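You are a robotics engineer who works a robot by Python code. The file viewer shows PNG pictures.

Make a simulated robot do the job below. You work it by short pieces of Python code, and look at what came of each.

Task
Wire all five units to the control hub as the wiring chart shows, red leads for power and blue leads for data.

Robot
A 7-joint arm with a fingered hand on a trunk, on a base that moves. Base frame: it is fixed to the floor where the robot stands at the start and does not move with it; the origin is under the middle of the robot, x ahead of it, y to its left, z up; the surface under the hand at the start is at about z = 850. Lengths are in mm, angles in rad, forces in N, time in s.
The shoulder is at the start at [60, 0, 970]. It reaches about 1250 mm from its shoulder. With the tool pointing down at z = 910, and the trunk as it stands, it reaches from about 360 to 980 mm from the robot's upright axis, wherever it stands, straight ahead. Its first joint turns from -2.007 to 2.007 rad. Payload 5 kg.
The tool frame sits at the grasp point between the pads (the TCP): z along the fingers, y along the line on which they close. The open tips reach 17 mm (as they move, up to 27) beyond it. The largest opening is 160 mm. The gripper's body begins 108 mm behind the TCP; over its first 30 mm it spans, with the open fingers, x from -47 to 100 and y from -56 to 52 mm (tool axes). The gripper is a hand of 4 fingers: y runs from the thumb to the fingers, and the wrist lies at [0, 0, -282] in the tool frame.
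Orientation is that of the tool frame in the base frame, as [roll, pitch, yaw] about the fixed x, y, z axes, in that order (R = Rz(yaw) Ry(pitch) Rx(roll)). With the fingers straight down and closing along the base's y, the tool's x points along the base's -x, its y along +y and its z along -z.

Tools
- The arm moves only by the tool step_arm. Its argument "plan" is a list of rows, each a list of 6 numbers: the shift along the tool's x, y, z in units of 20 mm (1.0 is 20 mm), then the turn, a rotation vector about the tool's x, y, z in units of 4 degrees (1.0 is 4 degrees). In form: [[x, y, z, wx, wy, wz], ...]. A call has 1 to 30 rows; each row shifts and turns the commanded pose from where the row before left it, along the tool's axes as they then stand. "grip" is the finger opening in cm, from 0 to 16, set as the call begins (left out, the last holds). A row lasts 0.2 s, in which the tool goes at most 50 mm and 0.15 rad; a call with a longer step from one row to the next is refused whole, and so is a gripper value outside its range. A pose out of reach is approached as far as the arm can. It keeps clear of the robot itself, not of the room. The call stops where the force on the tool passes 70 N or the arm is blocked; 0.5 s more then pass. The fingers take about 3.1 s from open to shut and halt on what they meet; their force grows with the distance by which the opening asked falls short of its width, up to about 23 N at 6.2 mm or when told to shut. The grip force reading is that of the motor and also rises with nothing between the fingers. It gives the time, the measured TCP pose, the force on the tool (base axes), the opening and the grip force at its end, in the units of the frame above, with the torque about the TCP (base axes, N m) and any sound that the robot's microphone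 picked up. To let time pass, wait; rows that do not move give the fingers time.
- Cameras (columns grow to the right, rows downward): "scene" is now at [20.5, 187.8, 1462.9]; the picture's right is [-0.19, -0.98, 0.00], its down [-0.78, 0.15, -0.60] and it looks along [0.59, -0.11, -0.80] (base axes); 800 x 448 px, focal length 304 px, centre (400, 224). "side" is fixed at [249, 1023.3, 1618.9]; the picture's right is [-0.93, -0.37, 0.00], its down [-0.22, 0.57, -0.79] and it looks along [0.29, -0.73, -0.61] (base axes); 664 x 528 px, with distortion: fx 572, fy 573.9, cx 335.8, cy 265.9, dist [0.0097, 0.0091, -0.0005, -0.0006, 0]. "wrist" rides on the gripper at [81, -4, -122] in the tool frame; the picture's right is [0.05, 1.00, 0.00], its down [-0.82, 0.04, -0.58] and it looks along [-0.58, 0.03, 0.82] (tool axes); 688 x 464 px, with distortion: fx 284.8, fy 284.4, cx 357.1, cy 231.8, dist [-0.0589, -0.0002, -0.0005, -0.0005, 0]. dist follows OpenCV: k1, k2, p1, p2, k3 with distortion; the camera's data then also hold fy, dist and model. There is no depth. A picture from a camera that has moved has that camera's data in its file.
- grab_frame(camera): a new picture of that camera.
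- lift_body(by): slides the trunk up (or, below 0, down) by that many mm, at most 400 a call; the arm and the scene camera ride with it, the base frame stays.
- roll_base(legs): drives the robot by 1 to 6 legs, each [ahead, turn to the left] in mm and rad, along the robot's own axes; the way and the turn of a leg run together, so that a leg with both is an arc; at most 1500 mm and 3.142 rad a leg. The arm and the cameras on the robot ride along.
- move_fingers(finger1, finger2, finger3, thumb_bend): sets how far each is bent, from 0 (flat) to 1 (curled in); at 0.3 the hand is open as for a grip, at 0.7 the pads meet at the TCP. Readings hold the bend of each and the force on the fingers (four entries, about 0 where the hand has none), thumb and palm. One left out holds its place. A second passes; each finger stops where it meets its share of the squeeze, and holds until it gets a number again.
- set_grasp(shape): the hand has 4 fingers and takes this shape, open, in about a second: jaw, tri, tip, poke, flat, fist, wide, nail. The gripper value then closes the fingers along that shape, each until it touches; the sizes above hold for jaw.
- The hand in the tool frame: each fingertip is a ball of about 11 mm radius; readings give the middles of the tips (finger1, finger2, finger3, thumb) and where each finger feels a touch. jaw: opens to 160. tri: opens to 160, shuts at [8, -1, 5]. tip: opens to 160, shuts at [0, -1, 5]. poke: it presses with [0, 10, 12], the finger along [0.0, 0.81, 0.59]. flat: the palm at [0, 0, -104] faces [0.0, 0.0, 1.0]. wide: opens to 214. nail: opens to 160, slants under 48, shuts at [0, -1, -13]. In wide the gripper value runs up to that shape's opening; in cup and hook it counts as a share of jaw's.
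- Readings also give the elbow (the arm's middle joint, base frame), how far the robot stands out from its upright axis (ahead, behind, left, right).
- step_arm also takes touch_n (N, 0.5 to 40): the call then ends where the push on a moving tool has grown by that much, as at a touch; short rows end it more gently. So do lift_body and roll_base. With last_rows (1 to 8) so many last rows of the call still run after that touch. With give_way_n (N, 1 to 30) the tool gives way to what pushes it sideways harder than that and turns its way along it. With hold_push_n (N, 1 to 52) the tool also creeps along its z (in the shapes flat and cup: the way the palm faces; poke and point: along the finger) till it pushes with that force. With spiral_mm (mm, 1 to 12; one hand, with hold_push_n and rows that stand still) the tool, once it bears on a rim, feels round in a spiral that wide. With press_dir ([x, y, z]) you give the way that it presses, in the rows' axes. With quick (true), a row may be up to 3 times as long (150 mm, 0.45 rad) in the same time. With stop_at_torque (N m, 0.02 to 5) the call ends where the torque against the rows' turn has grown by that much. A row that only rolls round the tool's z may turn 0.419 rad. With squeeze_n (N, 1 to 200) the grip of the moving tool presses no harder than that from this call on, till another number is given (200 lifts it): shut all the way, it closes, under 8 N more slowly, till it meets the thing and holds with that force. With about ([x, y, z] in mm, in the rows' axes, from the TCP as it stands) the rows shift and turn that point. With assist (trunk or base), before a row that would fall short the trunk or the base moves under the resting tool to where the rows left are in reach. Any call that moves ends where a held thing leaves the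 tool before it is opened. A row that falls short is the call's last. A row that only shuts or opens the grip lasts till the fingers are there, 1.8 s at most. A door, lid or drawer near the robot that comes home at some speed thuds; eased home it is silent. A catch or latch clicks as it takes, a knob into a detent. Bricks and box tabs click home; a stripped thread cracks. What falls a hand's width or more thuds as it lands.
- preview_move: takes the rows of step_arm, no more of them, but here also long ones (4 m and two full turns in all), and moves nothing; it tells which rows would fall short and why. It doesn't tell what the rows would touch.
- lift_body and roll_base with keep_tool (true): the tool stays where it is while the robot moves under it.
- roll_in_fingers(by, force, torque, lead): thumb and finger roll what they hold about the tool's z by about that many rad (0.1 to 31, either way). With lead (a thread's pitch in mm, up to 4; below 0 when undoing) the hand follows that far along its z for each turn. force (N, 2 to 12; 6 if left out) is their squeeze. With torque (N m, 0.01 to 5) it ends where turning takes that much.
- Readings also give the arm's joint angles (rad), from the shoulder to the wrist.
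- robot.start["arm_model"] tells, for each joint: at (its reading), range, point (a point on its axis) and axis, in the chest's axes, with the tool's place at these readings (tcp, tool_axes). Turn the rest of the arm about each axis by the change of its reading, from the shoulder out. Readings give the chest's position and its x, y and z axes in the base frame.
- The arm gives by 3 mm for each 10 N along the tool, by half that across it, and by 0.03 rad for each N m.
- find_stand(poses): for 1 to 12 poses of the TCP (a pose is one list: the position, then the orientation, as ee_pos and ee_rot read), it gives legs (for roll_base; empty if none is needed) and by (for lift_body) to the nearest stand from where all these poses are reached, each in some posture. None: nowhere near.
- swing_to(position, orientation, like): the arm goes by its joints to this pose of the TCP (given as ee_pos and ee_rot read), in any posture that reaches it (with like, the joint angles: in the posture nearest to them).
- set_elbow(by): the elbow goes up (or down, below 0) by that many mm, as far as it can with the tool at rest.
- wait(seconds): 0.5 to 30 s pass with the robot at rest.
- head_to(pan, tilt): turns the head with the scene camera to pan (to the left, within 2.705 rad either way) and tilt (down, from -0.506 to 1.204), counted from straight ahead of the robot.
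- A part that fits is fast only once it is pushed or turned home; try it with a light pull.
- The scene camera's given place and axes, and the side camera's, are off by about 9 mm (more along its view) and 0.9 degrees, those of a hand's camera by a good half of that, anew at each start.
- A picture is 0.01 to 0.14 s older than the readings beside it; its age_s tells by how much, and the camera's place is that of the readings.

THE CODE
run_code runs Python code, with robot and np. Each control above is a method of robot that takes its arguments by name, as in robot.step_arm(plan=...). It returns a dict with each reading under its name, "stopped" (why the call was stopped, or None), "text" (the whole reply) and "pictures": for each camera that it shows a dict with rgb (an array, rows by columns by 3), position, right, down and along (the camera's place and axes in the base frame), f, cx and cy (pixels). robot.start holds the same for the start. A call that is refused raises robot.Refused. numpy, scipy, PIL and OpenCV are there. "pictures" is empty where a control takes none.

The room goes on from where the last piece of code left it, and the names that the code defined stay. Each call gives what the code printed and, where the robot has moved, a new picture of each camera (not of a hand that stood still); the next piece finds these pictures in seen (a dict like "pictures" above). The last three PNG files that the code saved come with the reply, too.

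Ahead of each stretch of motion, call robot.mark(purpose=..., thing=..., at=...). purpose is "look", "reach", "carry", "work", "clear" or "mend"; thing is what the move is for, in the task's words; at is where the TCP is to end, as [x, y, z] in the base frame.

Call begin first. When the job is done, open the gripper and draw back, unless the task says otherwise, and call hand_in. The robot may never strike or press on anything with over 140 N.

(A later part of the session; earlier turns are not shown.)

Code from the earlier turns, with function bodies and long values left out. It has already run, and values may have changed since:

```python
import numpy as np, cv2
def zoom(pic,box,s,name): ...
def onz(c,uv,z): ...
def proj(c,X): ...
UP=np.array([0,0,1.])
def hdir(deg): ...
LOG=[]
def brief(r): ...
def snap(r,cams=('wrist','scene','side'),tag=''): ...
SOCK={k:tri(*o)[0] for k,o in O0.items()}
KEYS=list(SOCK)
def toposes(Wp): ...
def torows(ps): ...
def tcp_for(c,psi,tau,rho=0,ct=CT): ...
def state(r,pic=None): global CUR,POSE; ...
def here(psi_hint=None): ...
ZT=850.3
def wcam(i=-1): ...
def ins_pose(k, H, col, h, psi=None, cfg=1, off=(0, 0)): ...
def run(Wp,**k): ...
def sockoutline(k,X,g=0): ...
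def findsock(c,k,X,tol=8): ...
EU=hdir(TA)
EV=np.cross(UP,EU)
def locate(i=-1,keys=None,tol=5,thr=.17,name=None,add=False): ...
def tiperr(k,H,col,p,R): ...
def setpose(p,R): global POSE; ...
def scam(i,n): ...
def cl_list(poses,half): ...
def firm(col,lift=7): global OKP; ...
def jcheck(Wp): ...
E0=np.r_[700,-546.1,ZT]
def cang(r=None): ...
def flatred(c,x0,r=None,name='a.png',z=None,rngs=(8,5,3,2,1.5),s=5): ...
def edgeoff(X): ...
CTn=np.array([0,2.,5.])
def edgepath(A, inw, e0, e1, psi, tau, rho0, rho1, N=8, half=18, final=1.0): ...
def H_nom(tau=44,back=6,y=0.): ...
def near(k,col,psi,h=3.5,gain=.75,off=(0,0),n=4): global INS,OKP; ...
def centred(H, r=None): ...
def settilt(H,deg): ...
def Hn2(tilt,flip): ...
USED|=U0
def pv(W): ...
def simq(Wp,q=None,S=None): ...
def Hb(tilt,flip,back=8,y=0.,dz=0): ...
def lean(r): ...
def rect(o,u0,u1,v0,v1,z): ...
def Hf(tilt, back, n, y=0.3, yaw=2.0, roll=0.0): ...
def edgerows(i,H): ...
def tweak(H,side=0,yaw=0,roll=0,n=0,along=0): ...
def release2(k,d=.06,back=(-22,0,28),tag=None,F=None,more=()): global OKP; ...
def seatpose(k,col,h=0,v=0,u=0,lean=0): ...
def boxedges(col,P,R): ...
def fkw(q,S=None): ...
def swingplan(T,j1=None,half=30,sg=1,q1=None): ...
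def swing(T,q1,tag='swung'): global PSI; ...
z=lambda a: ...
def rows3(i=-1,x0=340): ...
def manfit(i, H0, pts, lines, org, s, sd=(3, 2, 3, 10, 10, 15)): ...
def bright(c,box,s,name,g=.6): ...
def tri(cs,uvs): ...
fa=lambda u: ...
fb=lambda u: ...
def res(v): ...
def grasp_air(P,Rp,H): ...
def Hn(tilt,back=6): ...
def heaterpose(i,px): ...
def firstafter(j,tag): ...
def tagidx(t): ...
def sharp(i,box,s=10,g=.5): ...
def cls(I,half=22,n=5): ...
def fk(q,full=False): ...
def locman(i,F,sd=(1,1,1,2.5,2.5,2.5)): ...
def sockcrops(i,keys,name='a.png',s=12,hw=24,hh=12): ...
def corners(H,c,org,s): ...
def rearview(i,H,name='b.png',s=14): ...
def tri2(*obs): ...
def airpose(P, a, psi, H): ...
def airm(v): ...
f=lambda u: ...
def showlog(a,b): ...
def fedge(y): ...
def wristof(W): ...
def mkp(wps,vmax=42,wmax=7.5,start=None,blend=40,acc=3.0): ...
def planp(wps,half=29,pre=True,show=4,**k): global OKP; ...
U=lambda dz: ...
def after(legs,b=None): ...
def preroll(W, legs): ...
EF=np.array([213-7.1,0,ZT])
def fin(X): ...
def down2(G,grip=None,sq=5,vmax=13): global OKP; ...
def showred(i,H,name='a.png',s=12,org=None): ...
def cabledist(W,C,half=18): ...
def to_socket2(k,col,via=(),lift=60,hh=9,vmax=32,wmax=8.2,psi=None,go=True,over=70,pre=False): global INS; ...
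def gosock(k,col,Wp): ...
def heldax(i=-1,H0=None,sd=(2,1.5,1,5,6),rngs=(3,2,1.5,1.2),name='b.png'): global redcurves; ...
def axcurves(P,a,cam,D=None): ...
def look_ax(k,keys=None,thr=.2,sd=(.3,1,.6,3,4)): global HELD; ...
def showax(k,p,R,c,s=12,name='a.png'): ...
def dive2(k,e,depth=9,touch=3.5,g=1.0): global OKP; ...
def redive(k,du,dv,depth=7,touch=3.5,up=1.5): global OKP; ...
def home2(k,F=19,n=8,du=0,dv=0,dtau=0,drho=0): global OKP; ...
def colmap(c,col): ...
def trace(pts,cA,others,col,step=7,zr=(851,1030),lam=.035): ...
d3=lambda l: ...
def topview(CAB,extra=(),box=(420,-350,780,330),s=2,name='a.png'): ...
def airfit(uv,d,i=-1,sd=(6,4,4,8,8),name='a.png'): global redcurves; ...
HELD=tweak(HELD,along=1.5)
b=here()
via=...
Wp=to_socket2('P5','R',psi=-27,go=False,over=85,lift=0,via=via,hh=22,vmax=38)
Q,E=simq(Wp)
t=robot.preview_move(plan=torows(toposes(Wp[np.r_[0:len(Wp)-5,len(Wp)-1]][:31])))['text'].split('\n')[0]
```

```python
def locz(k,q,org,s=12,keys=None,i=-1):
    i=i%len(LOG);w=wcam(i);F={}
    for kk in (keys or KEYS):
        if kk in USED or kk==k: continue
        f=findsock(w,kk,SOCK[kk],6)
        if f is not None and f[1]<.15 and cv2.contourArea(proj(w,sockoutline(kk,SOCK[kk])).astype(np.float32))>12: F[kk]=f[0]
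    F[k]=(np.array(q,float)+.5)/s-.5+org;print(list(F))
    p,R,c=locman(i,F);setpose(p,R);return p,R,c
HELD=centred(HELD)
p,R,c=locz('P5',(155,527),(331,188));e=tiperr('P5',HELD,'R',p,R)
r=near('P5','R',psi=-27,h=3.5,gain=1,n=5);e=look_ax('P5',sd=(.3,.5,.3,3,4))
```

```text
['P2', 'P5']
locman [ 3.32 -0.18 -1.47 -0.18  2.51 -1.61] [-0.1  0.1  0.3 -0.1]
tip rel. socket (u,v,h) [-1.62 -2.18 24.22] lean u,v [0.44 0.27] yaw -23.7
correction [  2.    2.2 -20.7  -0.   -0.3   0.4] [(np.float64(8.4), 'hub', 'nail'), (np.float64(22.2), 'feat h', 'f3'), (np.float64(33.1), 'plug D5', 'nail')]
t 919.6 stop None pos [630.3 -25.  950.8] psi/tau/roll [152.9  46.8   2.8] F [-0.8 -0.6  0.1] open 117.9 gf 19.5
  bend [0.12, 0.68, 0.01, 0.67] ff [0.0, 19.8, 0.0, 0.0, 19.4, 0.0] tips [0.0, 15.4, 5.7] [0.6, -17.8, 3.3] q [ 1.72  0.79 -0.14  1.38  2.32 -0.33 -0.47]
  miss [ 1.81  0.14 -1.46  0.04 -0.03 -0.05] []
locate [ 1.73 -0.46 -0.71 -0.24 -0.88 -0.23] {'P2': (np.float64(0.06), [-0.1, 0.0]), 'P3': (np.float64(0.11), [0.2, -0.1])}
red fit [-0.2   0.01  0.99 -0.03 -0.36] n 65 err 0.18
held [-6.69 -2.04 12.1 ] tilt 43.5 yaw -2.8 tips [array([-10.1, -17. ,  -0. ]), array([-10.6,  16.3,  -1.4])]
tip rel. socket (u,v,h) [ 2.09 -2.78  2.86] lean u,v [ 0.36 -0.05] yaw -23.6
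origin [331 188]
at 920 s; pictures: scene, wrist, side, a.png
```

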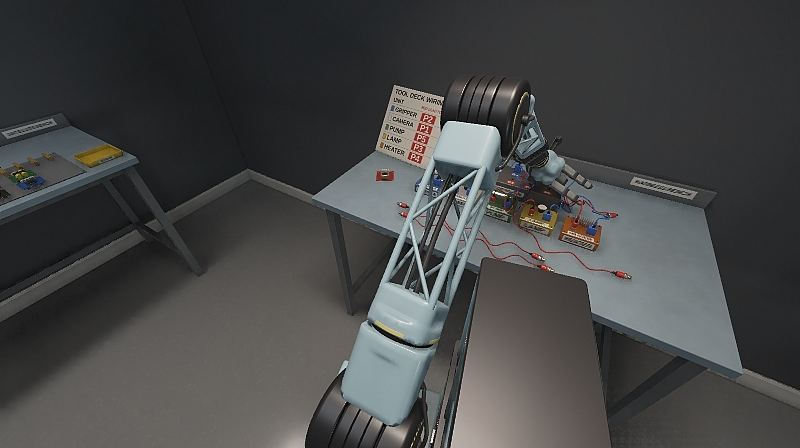

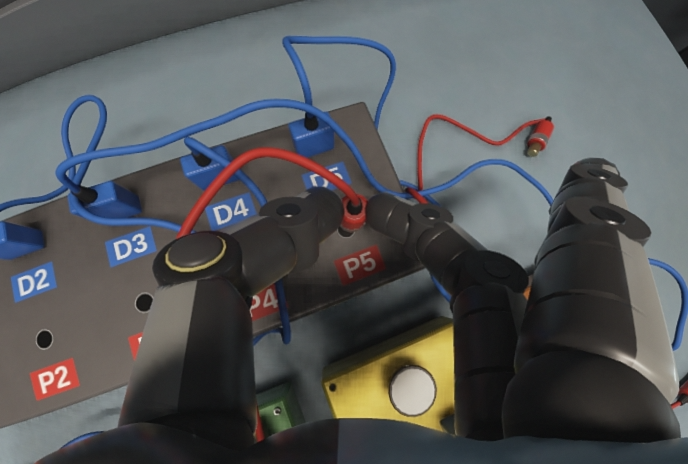

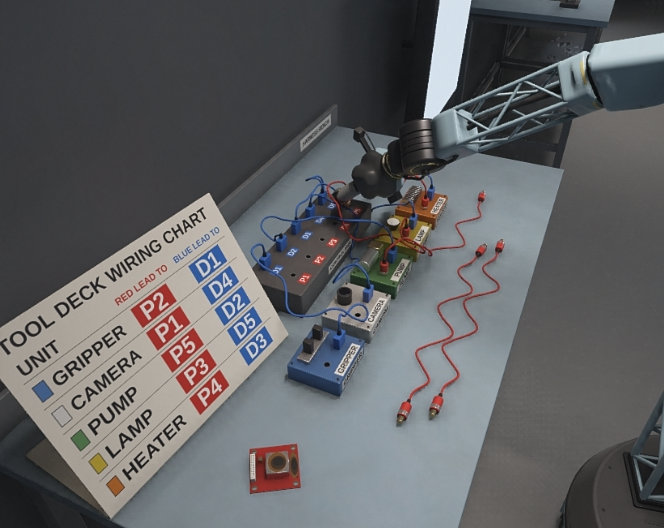

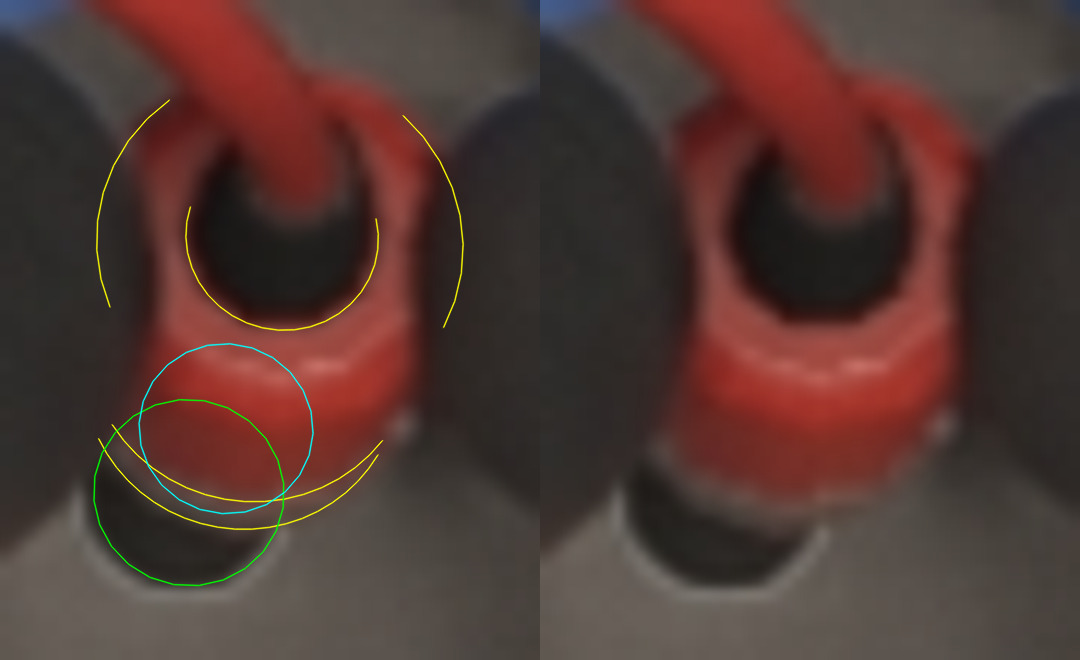

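```python
HELD=settilt(HELD,42.7)
p,R,c=locz('P5',(182,494),(331,188));e=tiperr('P5',HELD,'R',p,R)
e=dive2('P5',e,g=.9)
```

```text
['P2', 'P3', 'P5']
locman [ 1.81 -0.54 -1.08 -0.    0.2  -0.32] [-0.1  0.1  0.1 -0.   0.1 -0. ]
tip rel. socket (u,v,h) [ 1.64 -2.85  3.28] lean u,v [-0.35  0.2 ] yaw -23.6
t 921.9 stop stopped in row 8: the force on the tool changed by as much as was asked; the commanded pose now lies on the row's line, as far along as the tool got pos [627.4 -22.6 946.2] psi/tau/roll [153.   46.8   2.8] F [-1.4 -1.9 -0.9] open 117.9 gf 19.5
  bend [0.12, 0.68, 0.01, 0.67] ff [0.0, 20.8, 0.0, 0.1, 19.4, 0.0] tips [0.0, 15.4, 5.7] [0.6, -17.8, 3.3] q [ 1.7   0.79 -0.15  1.39  2.31 -0.32 -0.45]
  miss [-0.96  4.78  7.78 -0.03  0.06 -0.06] []
contact [([1.2, -7.4, 0.5], 10.0), ([1.5, 7.9, 1.4], 14.6)] ff [0.0, 20.8, 0.0, 0.1, 19.4, 0.0] F [-1.4, -1.9, -0.9] z 946.2 gap 33.2
moved [-3.   2.2 -4.6] -> h -1.3
locate [ 2.38 -0.83  0.13  0.4   0.49  0.46] {'P2': (np.float64(0.06), [-0.0, 0.0]), 'P3': (np.float64(0.14), [0.3, -0.1])}
tip rel. socket (u,v,h) [-1.08  1.83 -0.44] lean u,v [-0.26  0.2 ] yaw -23.7
origin [331 188]
at 922 s; pictures: scene, wrist, side, a.png
```

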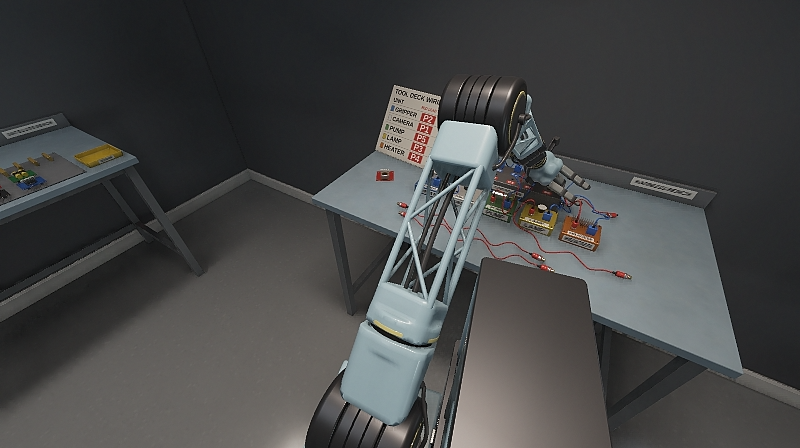

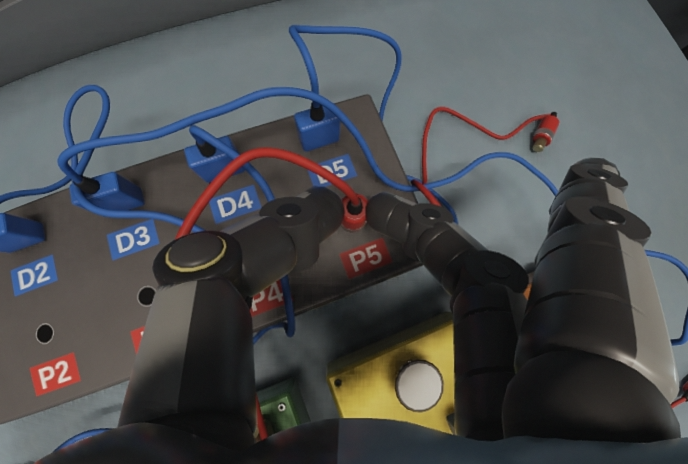

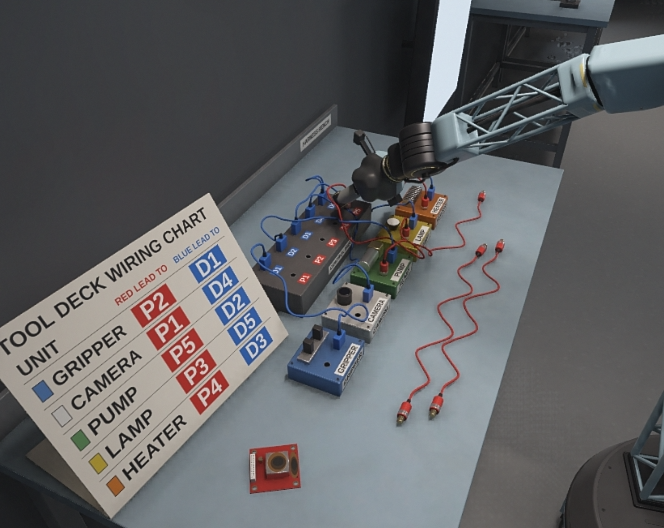

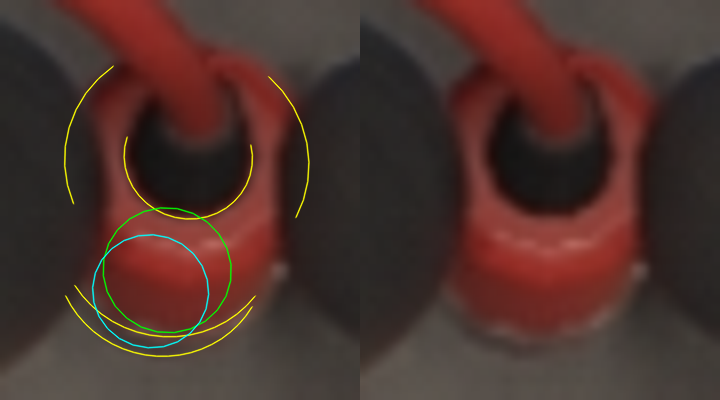

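```python
e=home2('P5',du=0,dv=-1.3,n=9)
```

```text
None [0.7, -2.5, 17.8] sank 7.9 []
contact [([1.6, -5.6, 0.1], 16.0), ([1.6, 8.3, 1.4], 14.4)] ff [0.0, 24.0, 0.0, 0.0, 21.4, 0.1] F [0.7, -2.5, 17.8] z 938.3 gap 32.1
locate [ 2.58 -0.09 -0.46 -0.33 -0.44 -1.51] {'P2': (np.float64(0.07), [-0.0, 0.1]), 'P3': (np.float64(0.06), [0.0, -0.1])}
tip rel. socket (u,v,h) [-0.74  1.58 -9.1 ] lean u,v [0.23 0.12] yaw -23.6
at 924 s; pictures: scene, wrist, side, a.png
```

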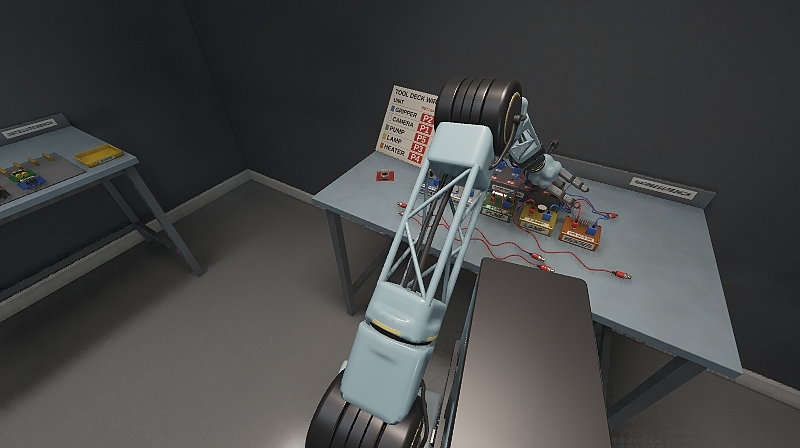

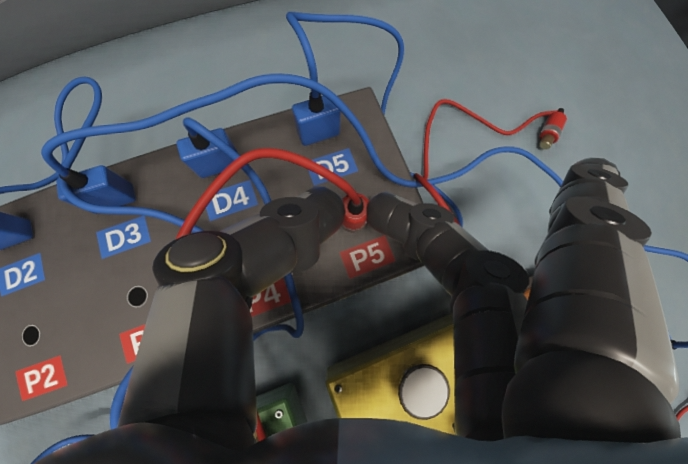

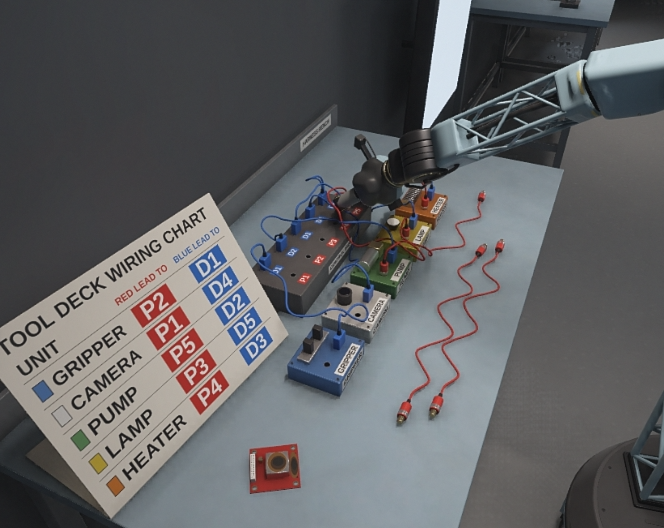

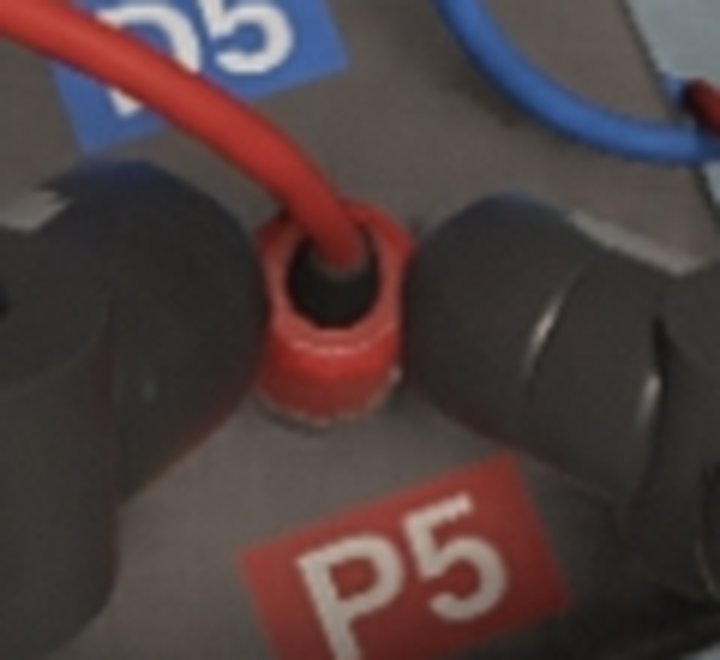

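```python
e=home2('P5',F=21,du=.3,dv=-1.4,n=7)
```

```text
None [1.6, 0.1, 21.4] sank 0.3 []
contact [([1.2, -6.3, -0.1], 10.8), ([-0.1, 9.1, 0.9], 5.7)] ff [0.0, 23.3, 0.1, 0.1, 23.7, 0.0] F [1.6, 0.1, 21.4] z 938.0 gap 32.1
locate [ 2.41 -0.46 -0.25  0.11 -0.22 -1.35] {'P2': (np.float64(0.07), [-0.0, 0.1]), 'P3': (np.float64(0.06), [0.0, -0.1])}
tip rel. socket (u,v,h) [-0.61  0.86 -9.15] lean u,v [0.43 0.19] yaw -23.5
at 926 s; pictures: scene, wrist, side, a.png
```

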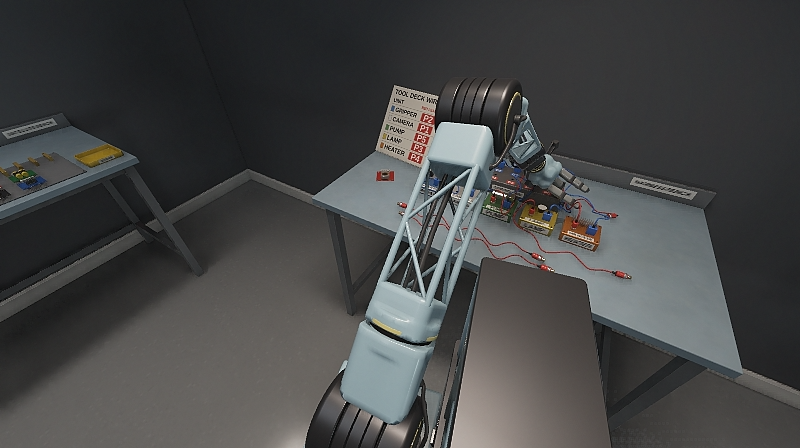

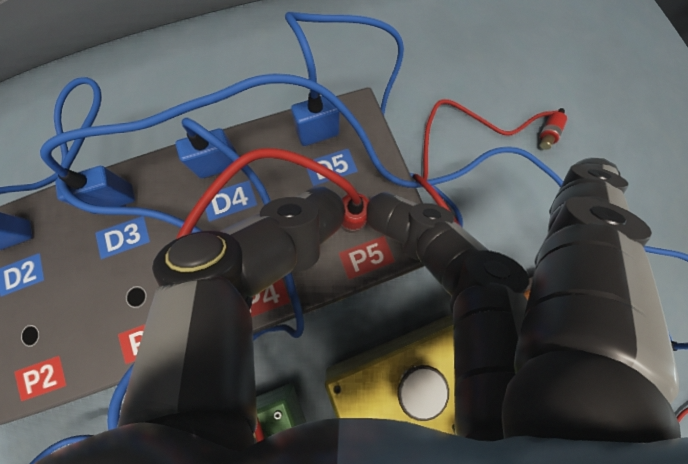

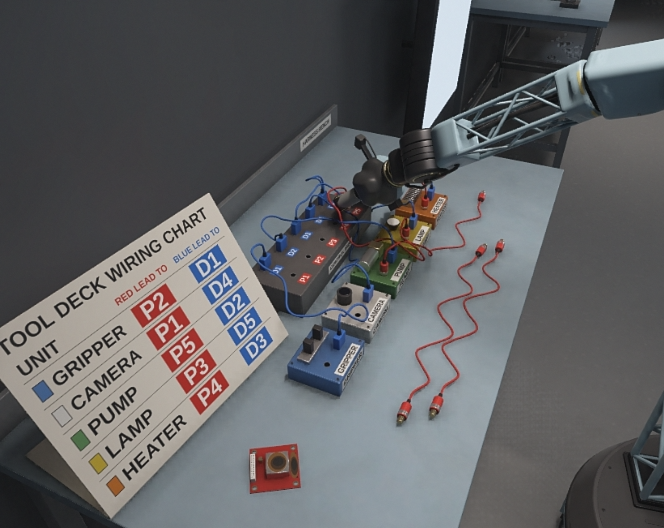

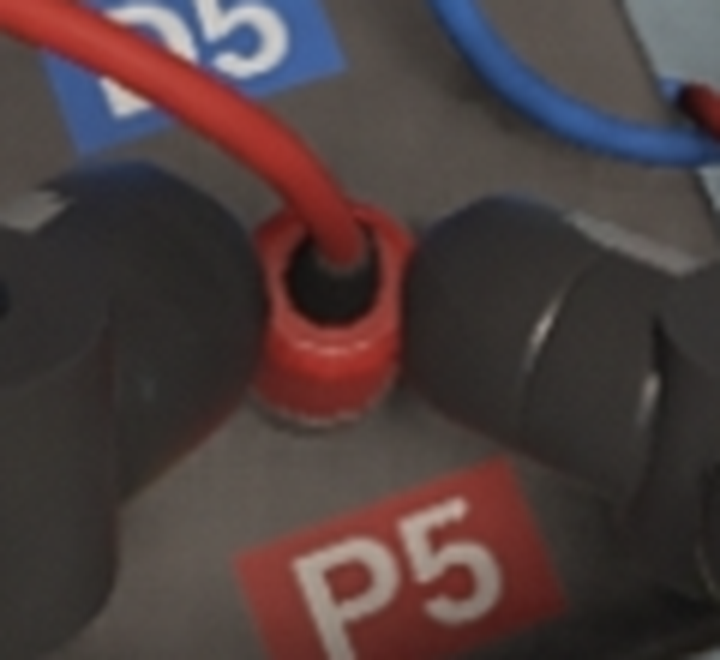

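```python
r=release2('P5',d=.04,back=(-22,8,62))
zoom(LOG[-1]['side'],(290,150,470,290),7,'a.png');zoom(LOG[-1]['wrist'],(150,40,600,330),3,'b.png')
```

```text
unloaded [-1.9, 1.3, 10.1]
open [0.0, 23.1, 6.1] [0.0, -27.5, 4.3] [0.0, 0.1, 0.1, 0.0, 0.0, 0.1] [0.5, -0.3, 0.2]
t 929.1 stop None pos [606.6 -13.5 995.2] psi/tau/roll [153.   46.9   2.7] F [-0.7 -0.1 -0.2] open 126.9 gf 0.1
  bend [0.11, 0.64, 0.01, 0.62] ff [0.0, 0.1, 0.1, 0.0, 0.0, 0.0] tips [0.0, 23.1, 6.1] [0.0, -27.5, 4.3] q [ 1.72  0.7  -0.1   1.44  2.3  -0.37 -0.47]
  miss [0.65 1.43 1.36 0.1  0.1  0.02] []
at 929 s; pictures: scene, wrist, side, a.png, b.png
```

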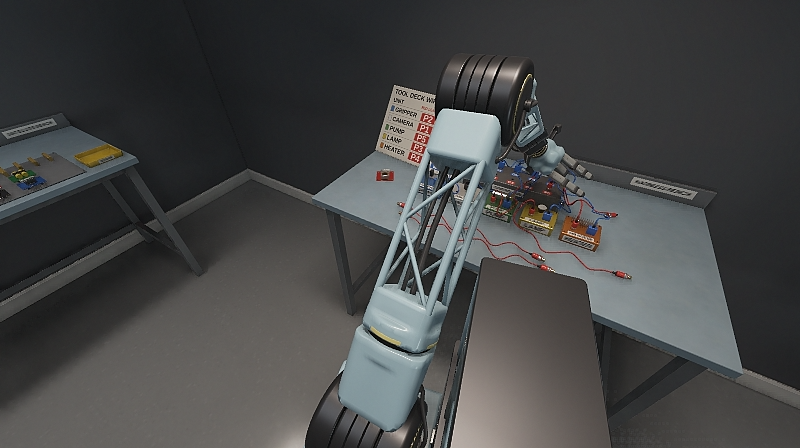

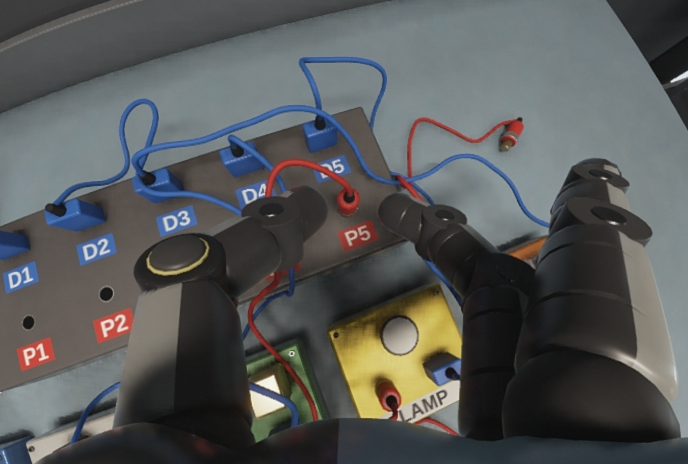

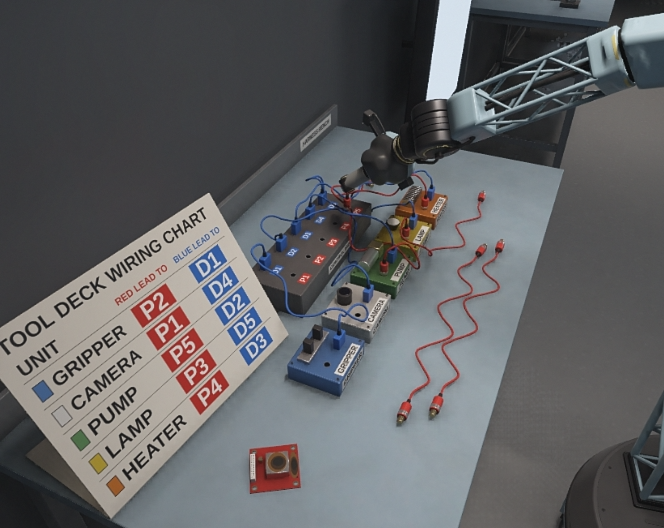

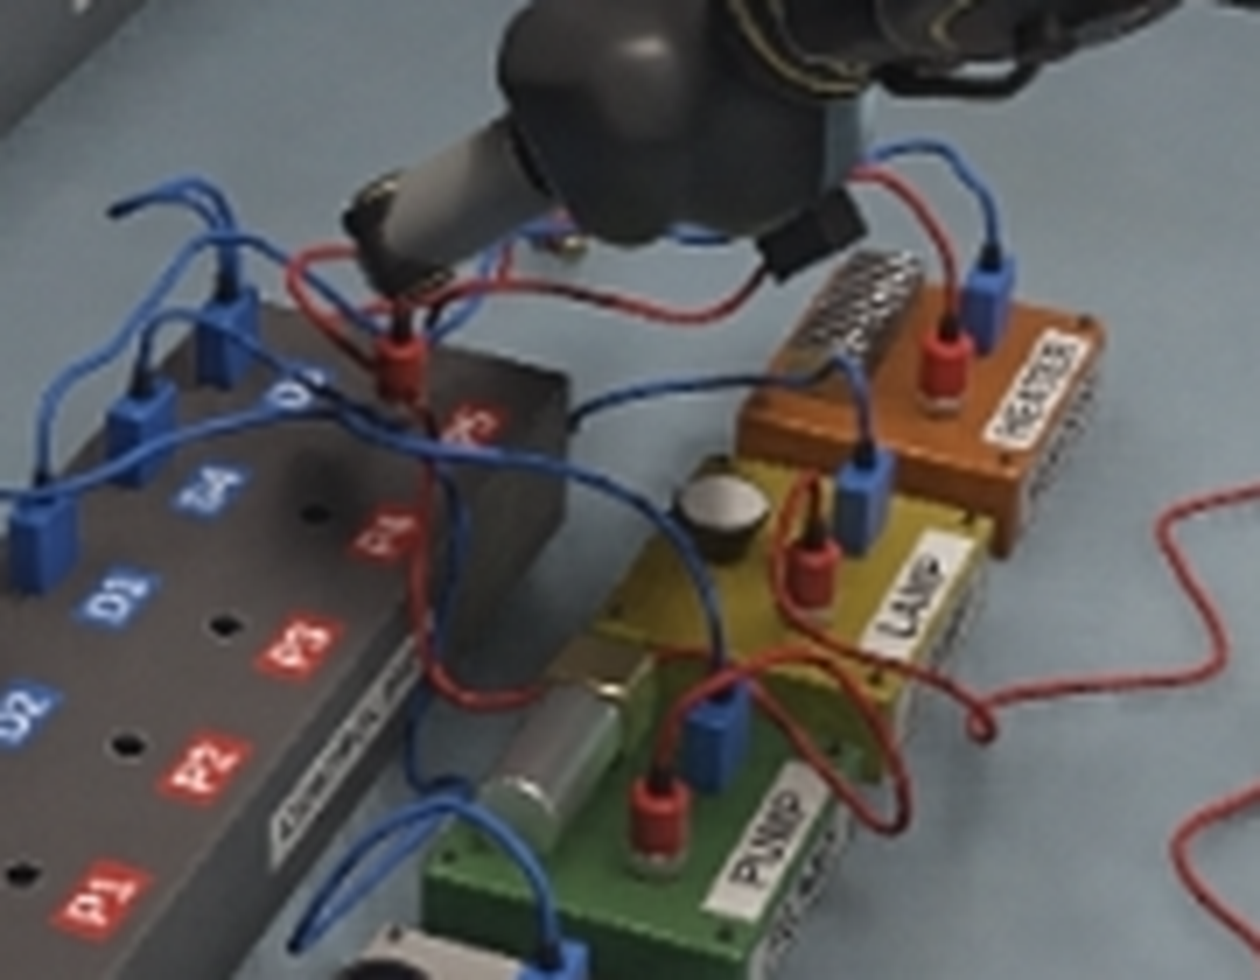

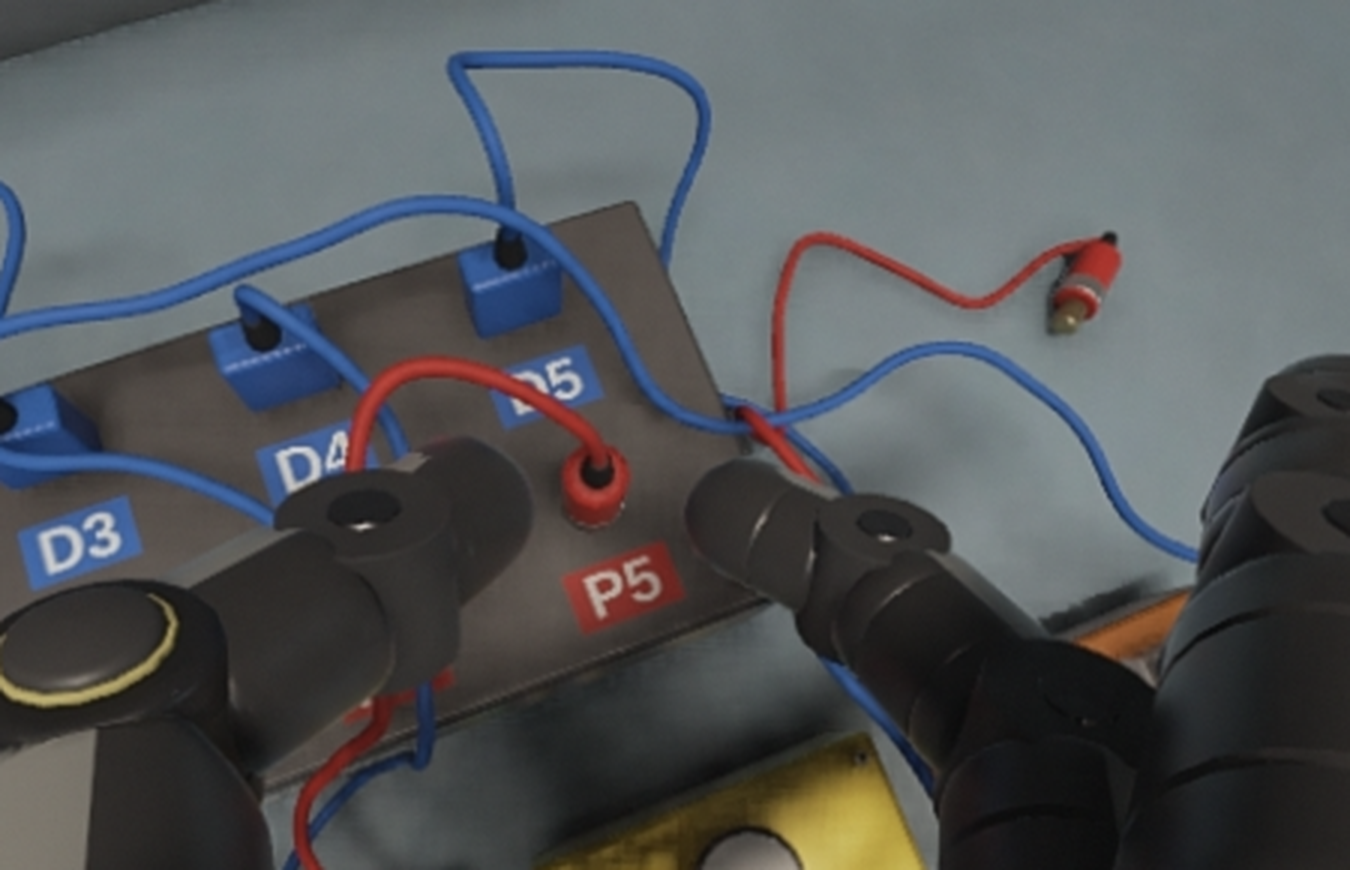

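```python
p,R,c=locate(-1,['P1','P2'],thr=.2);w=c
a_=onz(w,(519.3,119.5),ZT+8);b_=onz(w,(505,147),ZT+8);hd=np.degrees(np.arctan2(*(b_-a_)[1::-1]));print(a_,b_,hd)
x5=flatred(w,np.r_[(a_+(b_-a_)*.51)[:2],hd],rngs=(3,2,1.5),s=8);print(x5,edgeoff(x5))
cab=np.array([onz(w,np.array(q)/3+[150,40],ZT+3) for q in[(1090,243),(980,305),(820,238),(780,300),(780,400)]]);print(cab.round())
iQ=len(LOG)-1;cs=scam(iQ,'side');cn=scam(iQ,'scene')
hB=trace([np.array(q)/3+[150,40] for q in[(640,380),(720,428),(800,412),(880,372),(950,346),(1060,400),(1120,500),(1190,553)]],w,[cs,cn,wcam(277),scam(288,'scene') if 'scene' in LOG[288] else cn],'B',zr=(880,960));print(hB[::3].round())
```

```text
locate [ 1.97 -0.28 -0.25 -0.43 -0.45  0.48] {'P1': (np.float64(0.06), [-0.1, 0.0]), 'P2': (np.float64(0.06), [0.1, -0.0])}
[ 664.65 -269.98  858.3 ] [ 640.26 -232.72  858.3 ] 123.2176682593479
red fit [ 652.33 -250.71  123.1 ] n 110 err 0.19
[ 652.33 -250.71  123.1 ] 292.1374999982227
[[ 667. -266.  853.]
 [ 660. -207.  853.]
 [ 709. -160.  853.]
 [ 691. -133.  853.]
 [ 655. -115.  853.]]
score 1.34 of 4 len 247
[[ 654.  -49.  930.]
 [ 642.  -62.  914.]
 [ 635.  -79.  914.]
 [ 634. -101.  910.]
 [ 635. -120.  915.]
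 [ 636. -144.  912.]
 [ 624. -165.  906.]
 [ 607. -181.  899.]
 [ 585. -176.  906.]
 [ 566. -177.  908.]
 [ 549. -178.  920.]]
at 929 s; pictures: a.png
```

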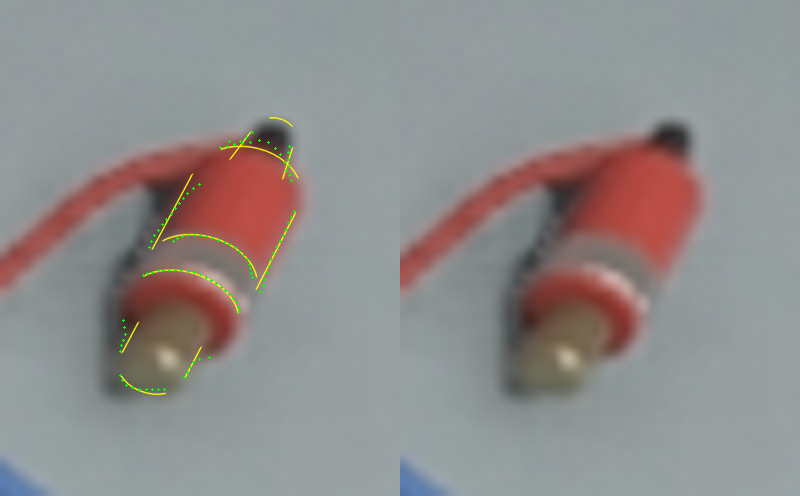

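```python
def cagepose(xy,hdg,tau,hp,rho=0,back=6): return tcp_for(np.r_[np.array(xy,float)[:2]-back*hdir(hdg)[:2],ZT+hp],hdg,tau,rho,CTn)
def redge(x,inside): 
    X=E0+(x-700)*EU;return X+inside*EV
hd0=x5[2]-360
G=cagepose(x5[:2],hd0,3,18);print(G)
SL=[tcp_for([652,-290,ZT+18],-200,3,0,CTn),tcp_for([640,-350,ZT+18],-145,0,0,CTn),tcp_for([615,-410,ZT+18],-90,0,0,CTn),tcp_for([575,-455,ZT+18],-35,0,0,CTn),tcp_for(redge(545,55)+[0,0,18],-3.3,0,0,CTn)]
Ef=edgepath(redge(540,9)+[0,0,7.9],EV,9,4,-3.3,-42,3,26)
q0=np.array(CUR['joint angles'])
for S in([-215,-500,1040,1.6],[-200,-520,1040,1.58],[-200,-520,1120,1.58]):
    S=np.array(S,float);H1=cagepose(x5[:2],hd0,25,140)
    Q,E=simq(mkp([H1],start=np.r_[640,-240,1000,-207,47,0]),q0,S);q=Q[-1];print(S,np.round(q,2))
    for nm,st,wp in(('down',H1,[G]),('slide',G,SL),('edge',SL[-1],[Ef[0],Ef[-1]]),('turn',Ef[-1],[Ef[-1]+U(60),np.r_[530,-480,1000,-93,-30,35],np.r_[560,-450,1060,-205,47,0]])):
        Wp=mkp(wp,start=st,vmax=20,wmax=6);Q,E=simq(Wp,q,S);q=Q[-1]
        print('  ',nm,'err %.3f'%E.max(),'min',np.round(Q.min(0),2),'max',np.round(Q.max(0),2),'min|q6| %.2f'%np.abs(Q[:,5]).min(),cl_list(toposes(Wp),17)[1:3])
```

```text
[ 657.14 -254.42  873.29 -236.9     3.      0.  ]
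final offset 1.0
[-215.  -500.  1040.     1.6] [ 1.27  0.85  0.03  1.01  2.67 -1.22 -0.08]
   down err 0.000 min [ 1.27  0.85  0.03  0.94  2.67 -1.22 -0.23] max [ 1.48  1.    0.25  1.01  2.86 -1.2  -0.08] min|q6| 1.20 [(np.float64(65.7), 'unit h', 'f3'), (np.float64(80.2), 'feat h', 'f3')]
   slide err 0.764 min [ 1.19  0.43 -0.76  0.94  0.63 -1.21 -3.  ] max [ 1.95  1.    0.76  2.    2.86  1.08 -0.23] min|q6| 0.12 [(np.float64(65.7), 'unit h', 'f3'), (np.float64(80.2), 'feat h', 'f3')]
   edge err 0.102 min [ 1.09  0.55 -1.11  1.45  0.63  0.17 -3.  ] max [ 1.58  0.98 -0.19  2.01  2.05  1.21 -2.  ] min|q6| 0.17 [(np.float64(137.2), 'unit h', 'f1'), (np.float64(154.1), 'feat h', 'f1')]
   turn err 0.078 min [ 1.09  0.36 -1.11  1.84  1.59 -0.59 -3.  ] max [ 1.12  0.98 -0.39  2.11  2.69  1.21 -0.22] min|q6| 0.01 [(np.float64(182.5), 'plug hD', 'cam'), (np.float64(188.4), 'unit h', 'cam')]
[-200.   -520.   1040.      1.58] [ 1.26  0.83  0.1   1.05  2.61 -1.23 -0.02]
   down err 0.000 min [ 1.26  0.83  0.1   1.    2.61 -1.23 -0.19] max [ 1.45  0.98  0.27  1.05  2.85 -1.18 -0.02] min|q6| 1.18 [(np.float64(65.7), 'unit h', 'f3'), (np.float64(80.2), 'feat h', 'f3')]
   slide err 0.575 min [ 1.17  0.61 -0.7   1.    0.57 -1.18 -3.  ] max [ 1.95  0.98  0.81  2.05  2.85  1.03 -0.19] min|q6| 0.29 [(np.float64(65.7), 'unit h', 'f3'), (np.float64(80.2), 'feat h', 'f3')]
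   edge err 0.000 min [ 1.16  0.52 -0.69  1.51 -1.16 -0.48 -2.79] max [ 1.95  0.81  0.28  2.09  1.21  1.03 -0.35] min|q6| 0.05 [(np.float64(137.2), 'unit h', 'f1'), (np.float64(154.1), 'feat h', 'f1')]
   turn err 0.000 min [ 1.09  0.33 -0.53  1.87 -1.3  -0.62 -1.96] max [ 1.95  0.58  0.12  2.15  2.37 -0.16 -0.1 ] min|q6| 0.16 [(np.float64(182.5), 'plug hD', 'cam'), (np.float64(188.4), 'unit h', 'cam')]
[-200.   -520.   1120.      1.58] [ 1.3   0.89  0.17  1.12  2.52 -1.13  0.08]
   down err 0.000 min [ 1.3   0.89  0.17  1.03  2.52 -1.13 -0.13] max [ 1.49  1.06  0.35  1.12  2.74 -1.09  0.08] min|q6| 1.09 [(np.float64(65.7), 'unit h', 'f3'), (np.float64(80.2), 'feat h', 'f3')]
   slide err 0.499 min [ 1.13  0.74 -0.76  1.03  0.73 -1.12 -3.  ] max [ 1.95  1.08  0.83  2.01  2.74  0.97 -0.13] min|q6| 0.31 [(np.float64(65.7), 'unit h', 'f3'), (np.float64(80.2), 'feat h', 'f3')]
   edge err 0.183 min [ 1.09  0.67 -1.05  1.54  0.73  0.18 -3.  ] max [ 1.48  1.11 -0.24  2.    2.14  1.26 -2.05] min|q6| 0.18 [(np.float64(137.2), 'unit h', 'f1'), (np.float64(154.1), 'feat h', 'f1')]
   turn err 0.196 min [ 1.09  0.43 -1.05  1.93  1.65 -0.54 -3.  ] max [ 1.12  1.11 -0.32  2.14  2.86  1.26  0.34] min|q6| 0.03 [(np.float64(182.5), 'plug hD', 'cam'), (np.float64(188.4), 'unit h', 'cam')]
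at 929 s; pictures: none, as the robot has not moved
```

```python
def fpt(y,inside): return EF+y*EV+inside*EU
HP=19.5
G=cagepose(x5[:2],hd0,27,HP,rho=2)
SL=[tcp_for([645,-285,ZT+HP],-215,22,2,CTn),tcp_for([610,-335,ZT+HP],-185,14,2,CTn),tcp_for([540,-375,ZT+HP],-150,0,2,CTn),tcp_for([440,-385,ZT+HP],-118,-16,2,CTn),tcp_for([330,-372,ZT+HP],-98,-30,2,CTn),tcp_for(fpt(-350,60)+[0,0,HP],-93.3,-38,3,CTn)]
Ef=edgepath(fpt(-350,9)+[0,0,7.9],EU,9,4,-93.3,-42,3,26)
I4=ins_pose('P4',Hn2(40,True),'R',9,psi=-25)
for S in([-335,-250,1040,1.515],[-300,-250,1040,1.515],[-300,-320,1040,1.515],[-300,-250,1100,1.515]):
    S=np.array(S,float);H1=cagepose(x5[:2],hd0,30,140)
    Q,E=simq(mkp([H1],start=np.r_[640,-240,1000,-207,47,0]),q0,S);q=Q[-1];print(S,np.round(q,2))
    for nm,st,wp in(('down',H1,[G]),('slide',G,SL),('edge',SL[-1],[Ef[0],Ef[-1]]),('turn',Ef[-1],[Ef[-1]+U(70),np.r_[420,-180,1050,-205,47,0]])):
        Wp=mkp(wp,start=st,vmax=20,wmax=6);Q,E=simq(Wp,q,S);q=Q[-1]
        print('  ',nm,'err %.3f'%E.max(),'min',np.round(Q.min(0),2),'max',np.round(Q.max(0),2),'min|q6| %.2f'%np.abs(Q[:,5]).min(),[(a,b,c_) for a,b,c_ in cl_list(toposes(Wp),17)[:2]])
```

```text
final offset 1.0
[-335.   -250.   1040.      1.51] [ 1.47  1.03  0.06  0.68  2.6  -1.2  -0.37]
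   down err 0.000 min [ 1.47  1.03  0.06  0.68  2.6  -1.2  -0.37] max [ 1.48  1.14  0.06  0.71  2.61 -1.13 -0.34] min|q6| 1.13 [(np.float64(3.0), 'table', 'nail'), (np.float64(42.9), 'unit h', 'f3')]
   slide err 0.000 min [ 1.48  0.55  0.06  0.71  2.03 -1.24 -2.42] max [ 1.95  1.14  0.55  2.04  2.66 -0.93 -0.34] min|q6| 0.93 [(np.float64(2.8), 'table', 'nail'), (np.float64(42.9), 'unit h', 'f3')]
   edge err 0.000 min [ 1.71  0.46  0.32  2.04  1.53 -1.03 -2.19] max [ 1.82  0.55  0.41  2.37  2.03 -0.92 -1.39] min|q6| 0.92 [(np.float64(-1.7), 'table', 'nail'), (np.float64(122.8), 'unit h', 'f1')]
   turn err 0.000 min [ 1.58  0.27  0.27  1.96  1.53 -0.92 -1.57] max [ 1.76  0.46  0.38  2.37  2.04 -0.53  0.13] min|q6| 0.53 [(np.float64(2.9), 'table', 'thumb'), (np.float64(116.5), 'plug hD', 'nail')]
[-300.   -250.   1040.      1.51] [ 1.46  0.91  0.03  0.92  2.61 -1.1  -0.32]
   down err 0.000 min [ 1.46  0.91  0.03  0.92  2.61 -1.1  -0.32] max [ 1.47  1.03  0.03  0.94  2.61 -1.02 -0.29] min|q6| 1.02 [(np.float64(3.0), 'table', 'nail'), (np.float64(42.9), 'unit h', 'f3')]
   slide err 0.000 min [ 1.47  0.49  0.03  0.94  2.04 -1.15 -2.42] max [ 1.95  1.03  0.5   2.13  2.71 -0.85 -0.29] min|q6| 0.85 [(np.float64(2.8), 'table', 'nail'), (np.float64(42.9), 'unit h', 'f3')]
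   edge err 0.000 min [ 1.66  0.42  0.26  2.13  1.51 -0.97 -2.16] max [ 1.78  0.49  0.34  2.45  2.04 -0.88 -1.33] min|q6| 0.88 [(np.float64(-1.7), 'table', 'nail'), (np.float64(122.8), 'unit h', 'f1')]
   turn err 0.000 min [ 1.53  0.2   0.23  2.04  1.51 -0.89 -1.54] max [ 1.7   0.42  0.31  2.45  2.05 -0.51  0.18] min|q6| 0.51 [(np.float64(2.9), 'table', 'thumb'), (np.float64(116.5), 'plug hD', 'nail')]
[-300.   -320.   1040.      1.51] [ 1.38  0.93  0.01  0.87  2.61 -1.15 -0.26]
   down err 0.000 min [ 1.38  0.93  0.01  0.87  2.61 -1.15 -0.26] max [ 1.39  1.04  0.02  0.9   2.62 -1.07 -0.23] min|q6| 1.07 [(np.float64(3.0), 'table', 'nail'), (np.float64(42.9), 'unit h', 'f3')]
   slide err 0.000 min [ 1.39  0.53  0.02  0.9   2.05 -1.19 -2.27] max [ 1.94  1.04  0.57  2.11  2.66 -0.86 -0.23] min|q6| 0.86 [(np.float64(2.8), 'table', 'nail'), (np.float64(42.9), 'unit h', 'f3')]
   edge err 0.000 min [ 1.66  0.46  0.45  2.11  1.64 -1.1  -2.06] max [ 1.79  0.53  0.52  2.43  2.05 -1.02 -1.32] min|q6| 1.02 [(np.float64(-1.7), 'table', 'nail'), (np.float64(122.8), 'unit h', 'f1')]
   turn err 0.000 min [ 1.56  0.24  0.41  2.    1.64 -1.02 -1.5 ] max [ 1.72  0.46  0.5   2.43  2.04 -0.65  0.23] min|q6| 0.65 [(np.float64(2.9), 'table', 'thumb'), (np.float64(116.5), 'plug hD', 'nail')]
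[-300.   -250.   1100.      1.51] [ 1.46  0.95  0.01  0.98  2.59 -1.02 -0.26]
   down err 0.000 min [ 1.46  0.95  0.01  0.96  2.59 -1.02 -0.26] max [ 1.47  1.08  0.02  0.98  2.59 -0.95 -0.24] min|q6| 0.95 [(np.float64(3.0), 'table', 'nail'), (np.float64(42.9), 'unit h', 'f3')]
   slide err 0.000 min [ 1.47  0.59  0.02  0.96  1.96 -1.08 -2.36] max [ 1.95  1.08  0.5   2.14  2.68 -0.78 -0.24] min|q6| 0.78 [(np.float64(2.8), 'table', 'nail'), (np.float64(42.9), 'unit h', 'f3')]
   edge err 0.000 min [ 1.58  0.55  0.18  2.14  1.38 -0.92 -2.04] max [ 1.72  0.59  0.27  2.45  1.96 -0.86 -1.15] min|q6| 0.86 [(np.float64(-1.7), 'table', 'nail'), (np.float64(122.8), 'unit h', 'f1')]
   turn err 0.000 min [ 1.5   0.3   0.18  2.09  1.38 -0.9  -1.33] max [ 1.63  0.56  0.25  2.45  1.85 -0.48  0.44] min|q6| 0.48 [(np.float64(2.9), 'table', 'thumb'), (np.float64(116.5), 'plug hD', 'nail')]
at 929 s; pictures: none, as the robot has not moved
```

```python
legs=[[-80,-.17]]
Hv=cagepose(x5[:2],hd0,34,178,rho=2);T=preroll(Hv,legs);print(T)
Wp=planp([here()+[15,0,28,0,0,0],T],20,vmax=30,wmax=7,pre=False,blend=15);jcheck(Wp)
t=pv(Wp);print(t);OKP='every row' in t
robot.mark(purpose='reach',thing='red lead',at=G[:3].round().tolist())
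r=run(Wp,pics=False,grip=0.6,squeeze_n=4)
r=state(robot.roll_base(legs=legs));lean(r);brief(r);PSI=here()[3]
r=state(robot.roll_base(legs=[[-235,0]],keep_tool=True));lean(r);brief(r);print(r['robot x, y, heading'],here());PSI=here()[3];snap(r,tag='over R5a');
```

```text
[ 677.4    -3.94 1032.37 -227.16   34.      2.  ]
clear: plug P5/nail 42.9@0, plug P5/thumb 45.0@0, plug P5/f2 46.6@0, hub/nail 65.3@0
joint margins [0.16 1.01 2.47 0.6  0.28 0.88 2.38] j2min 0.70 ikerr 0.000 end [ 1.77  1.03  0.08  0.63  2.58 -1.13 -0.62]
every row is in reach
t 931.7 stop None pos [ 676.5   -6.5 1033.7] psi/tau/roll [132.7  34.1   2.1] F [ 0.8 -0.5  0.1] open 5.4 gf 0.0
  bend [0.02, 0.69, 0.01, 0.69] ff [0.1, 0.1, 0.1, 0.1, 0.1, 0.0] tips [0.4, 12.7, 6.2] [0.4, -15.9, 3.6] q [ 1.78  1.02  0.09  0.63  2.57 -1.13 -0.62]
  miss [-0.17 -2.32  2.4  -0.2  -0.11 -0.03] []
t 933.1 stop None pos [ 652.6 -259.8 1033.6] psi/tau/roll [122.7  33.8   2. ] F [0.8 0.  0.3] open 5.4 gf 0.1
  bend [0.02, 0.69, 0.01, 0.69] ff [0.0, 0.0, 0.0, 0.0, 0.0, 0.1] tips [0.4, 12.7, 6.2] [0.2, -15.4, 4.2] q [ 1.78  1.03  0.09  0.63  2.57 -1.14 -0.62]
t 938.5 stop None pos [ 653.1 -248.  1033.1] psi/tau/roll [123.   33.9   2.1] F [-0.1  0.1 -0.2] open 5.4 gf 0.1
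  bend [0.02, 0.69, 0.01, 0.69] ff [0.0, 0.0, 0.1, 0.0, 0.0, 0.0] tips [0.4, 12.7, 6.2] [0.2, -15.4, 4.2] q [ 1.52  0.98  0.08  0.72  2.51 -1.23 -0.36]
[-326.9, -235.0, 1.555] [ 654.57 -249.53 1033.39 -236.91   33.83    2.08]
at 938 s; pictures: scene, wrist, side
```

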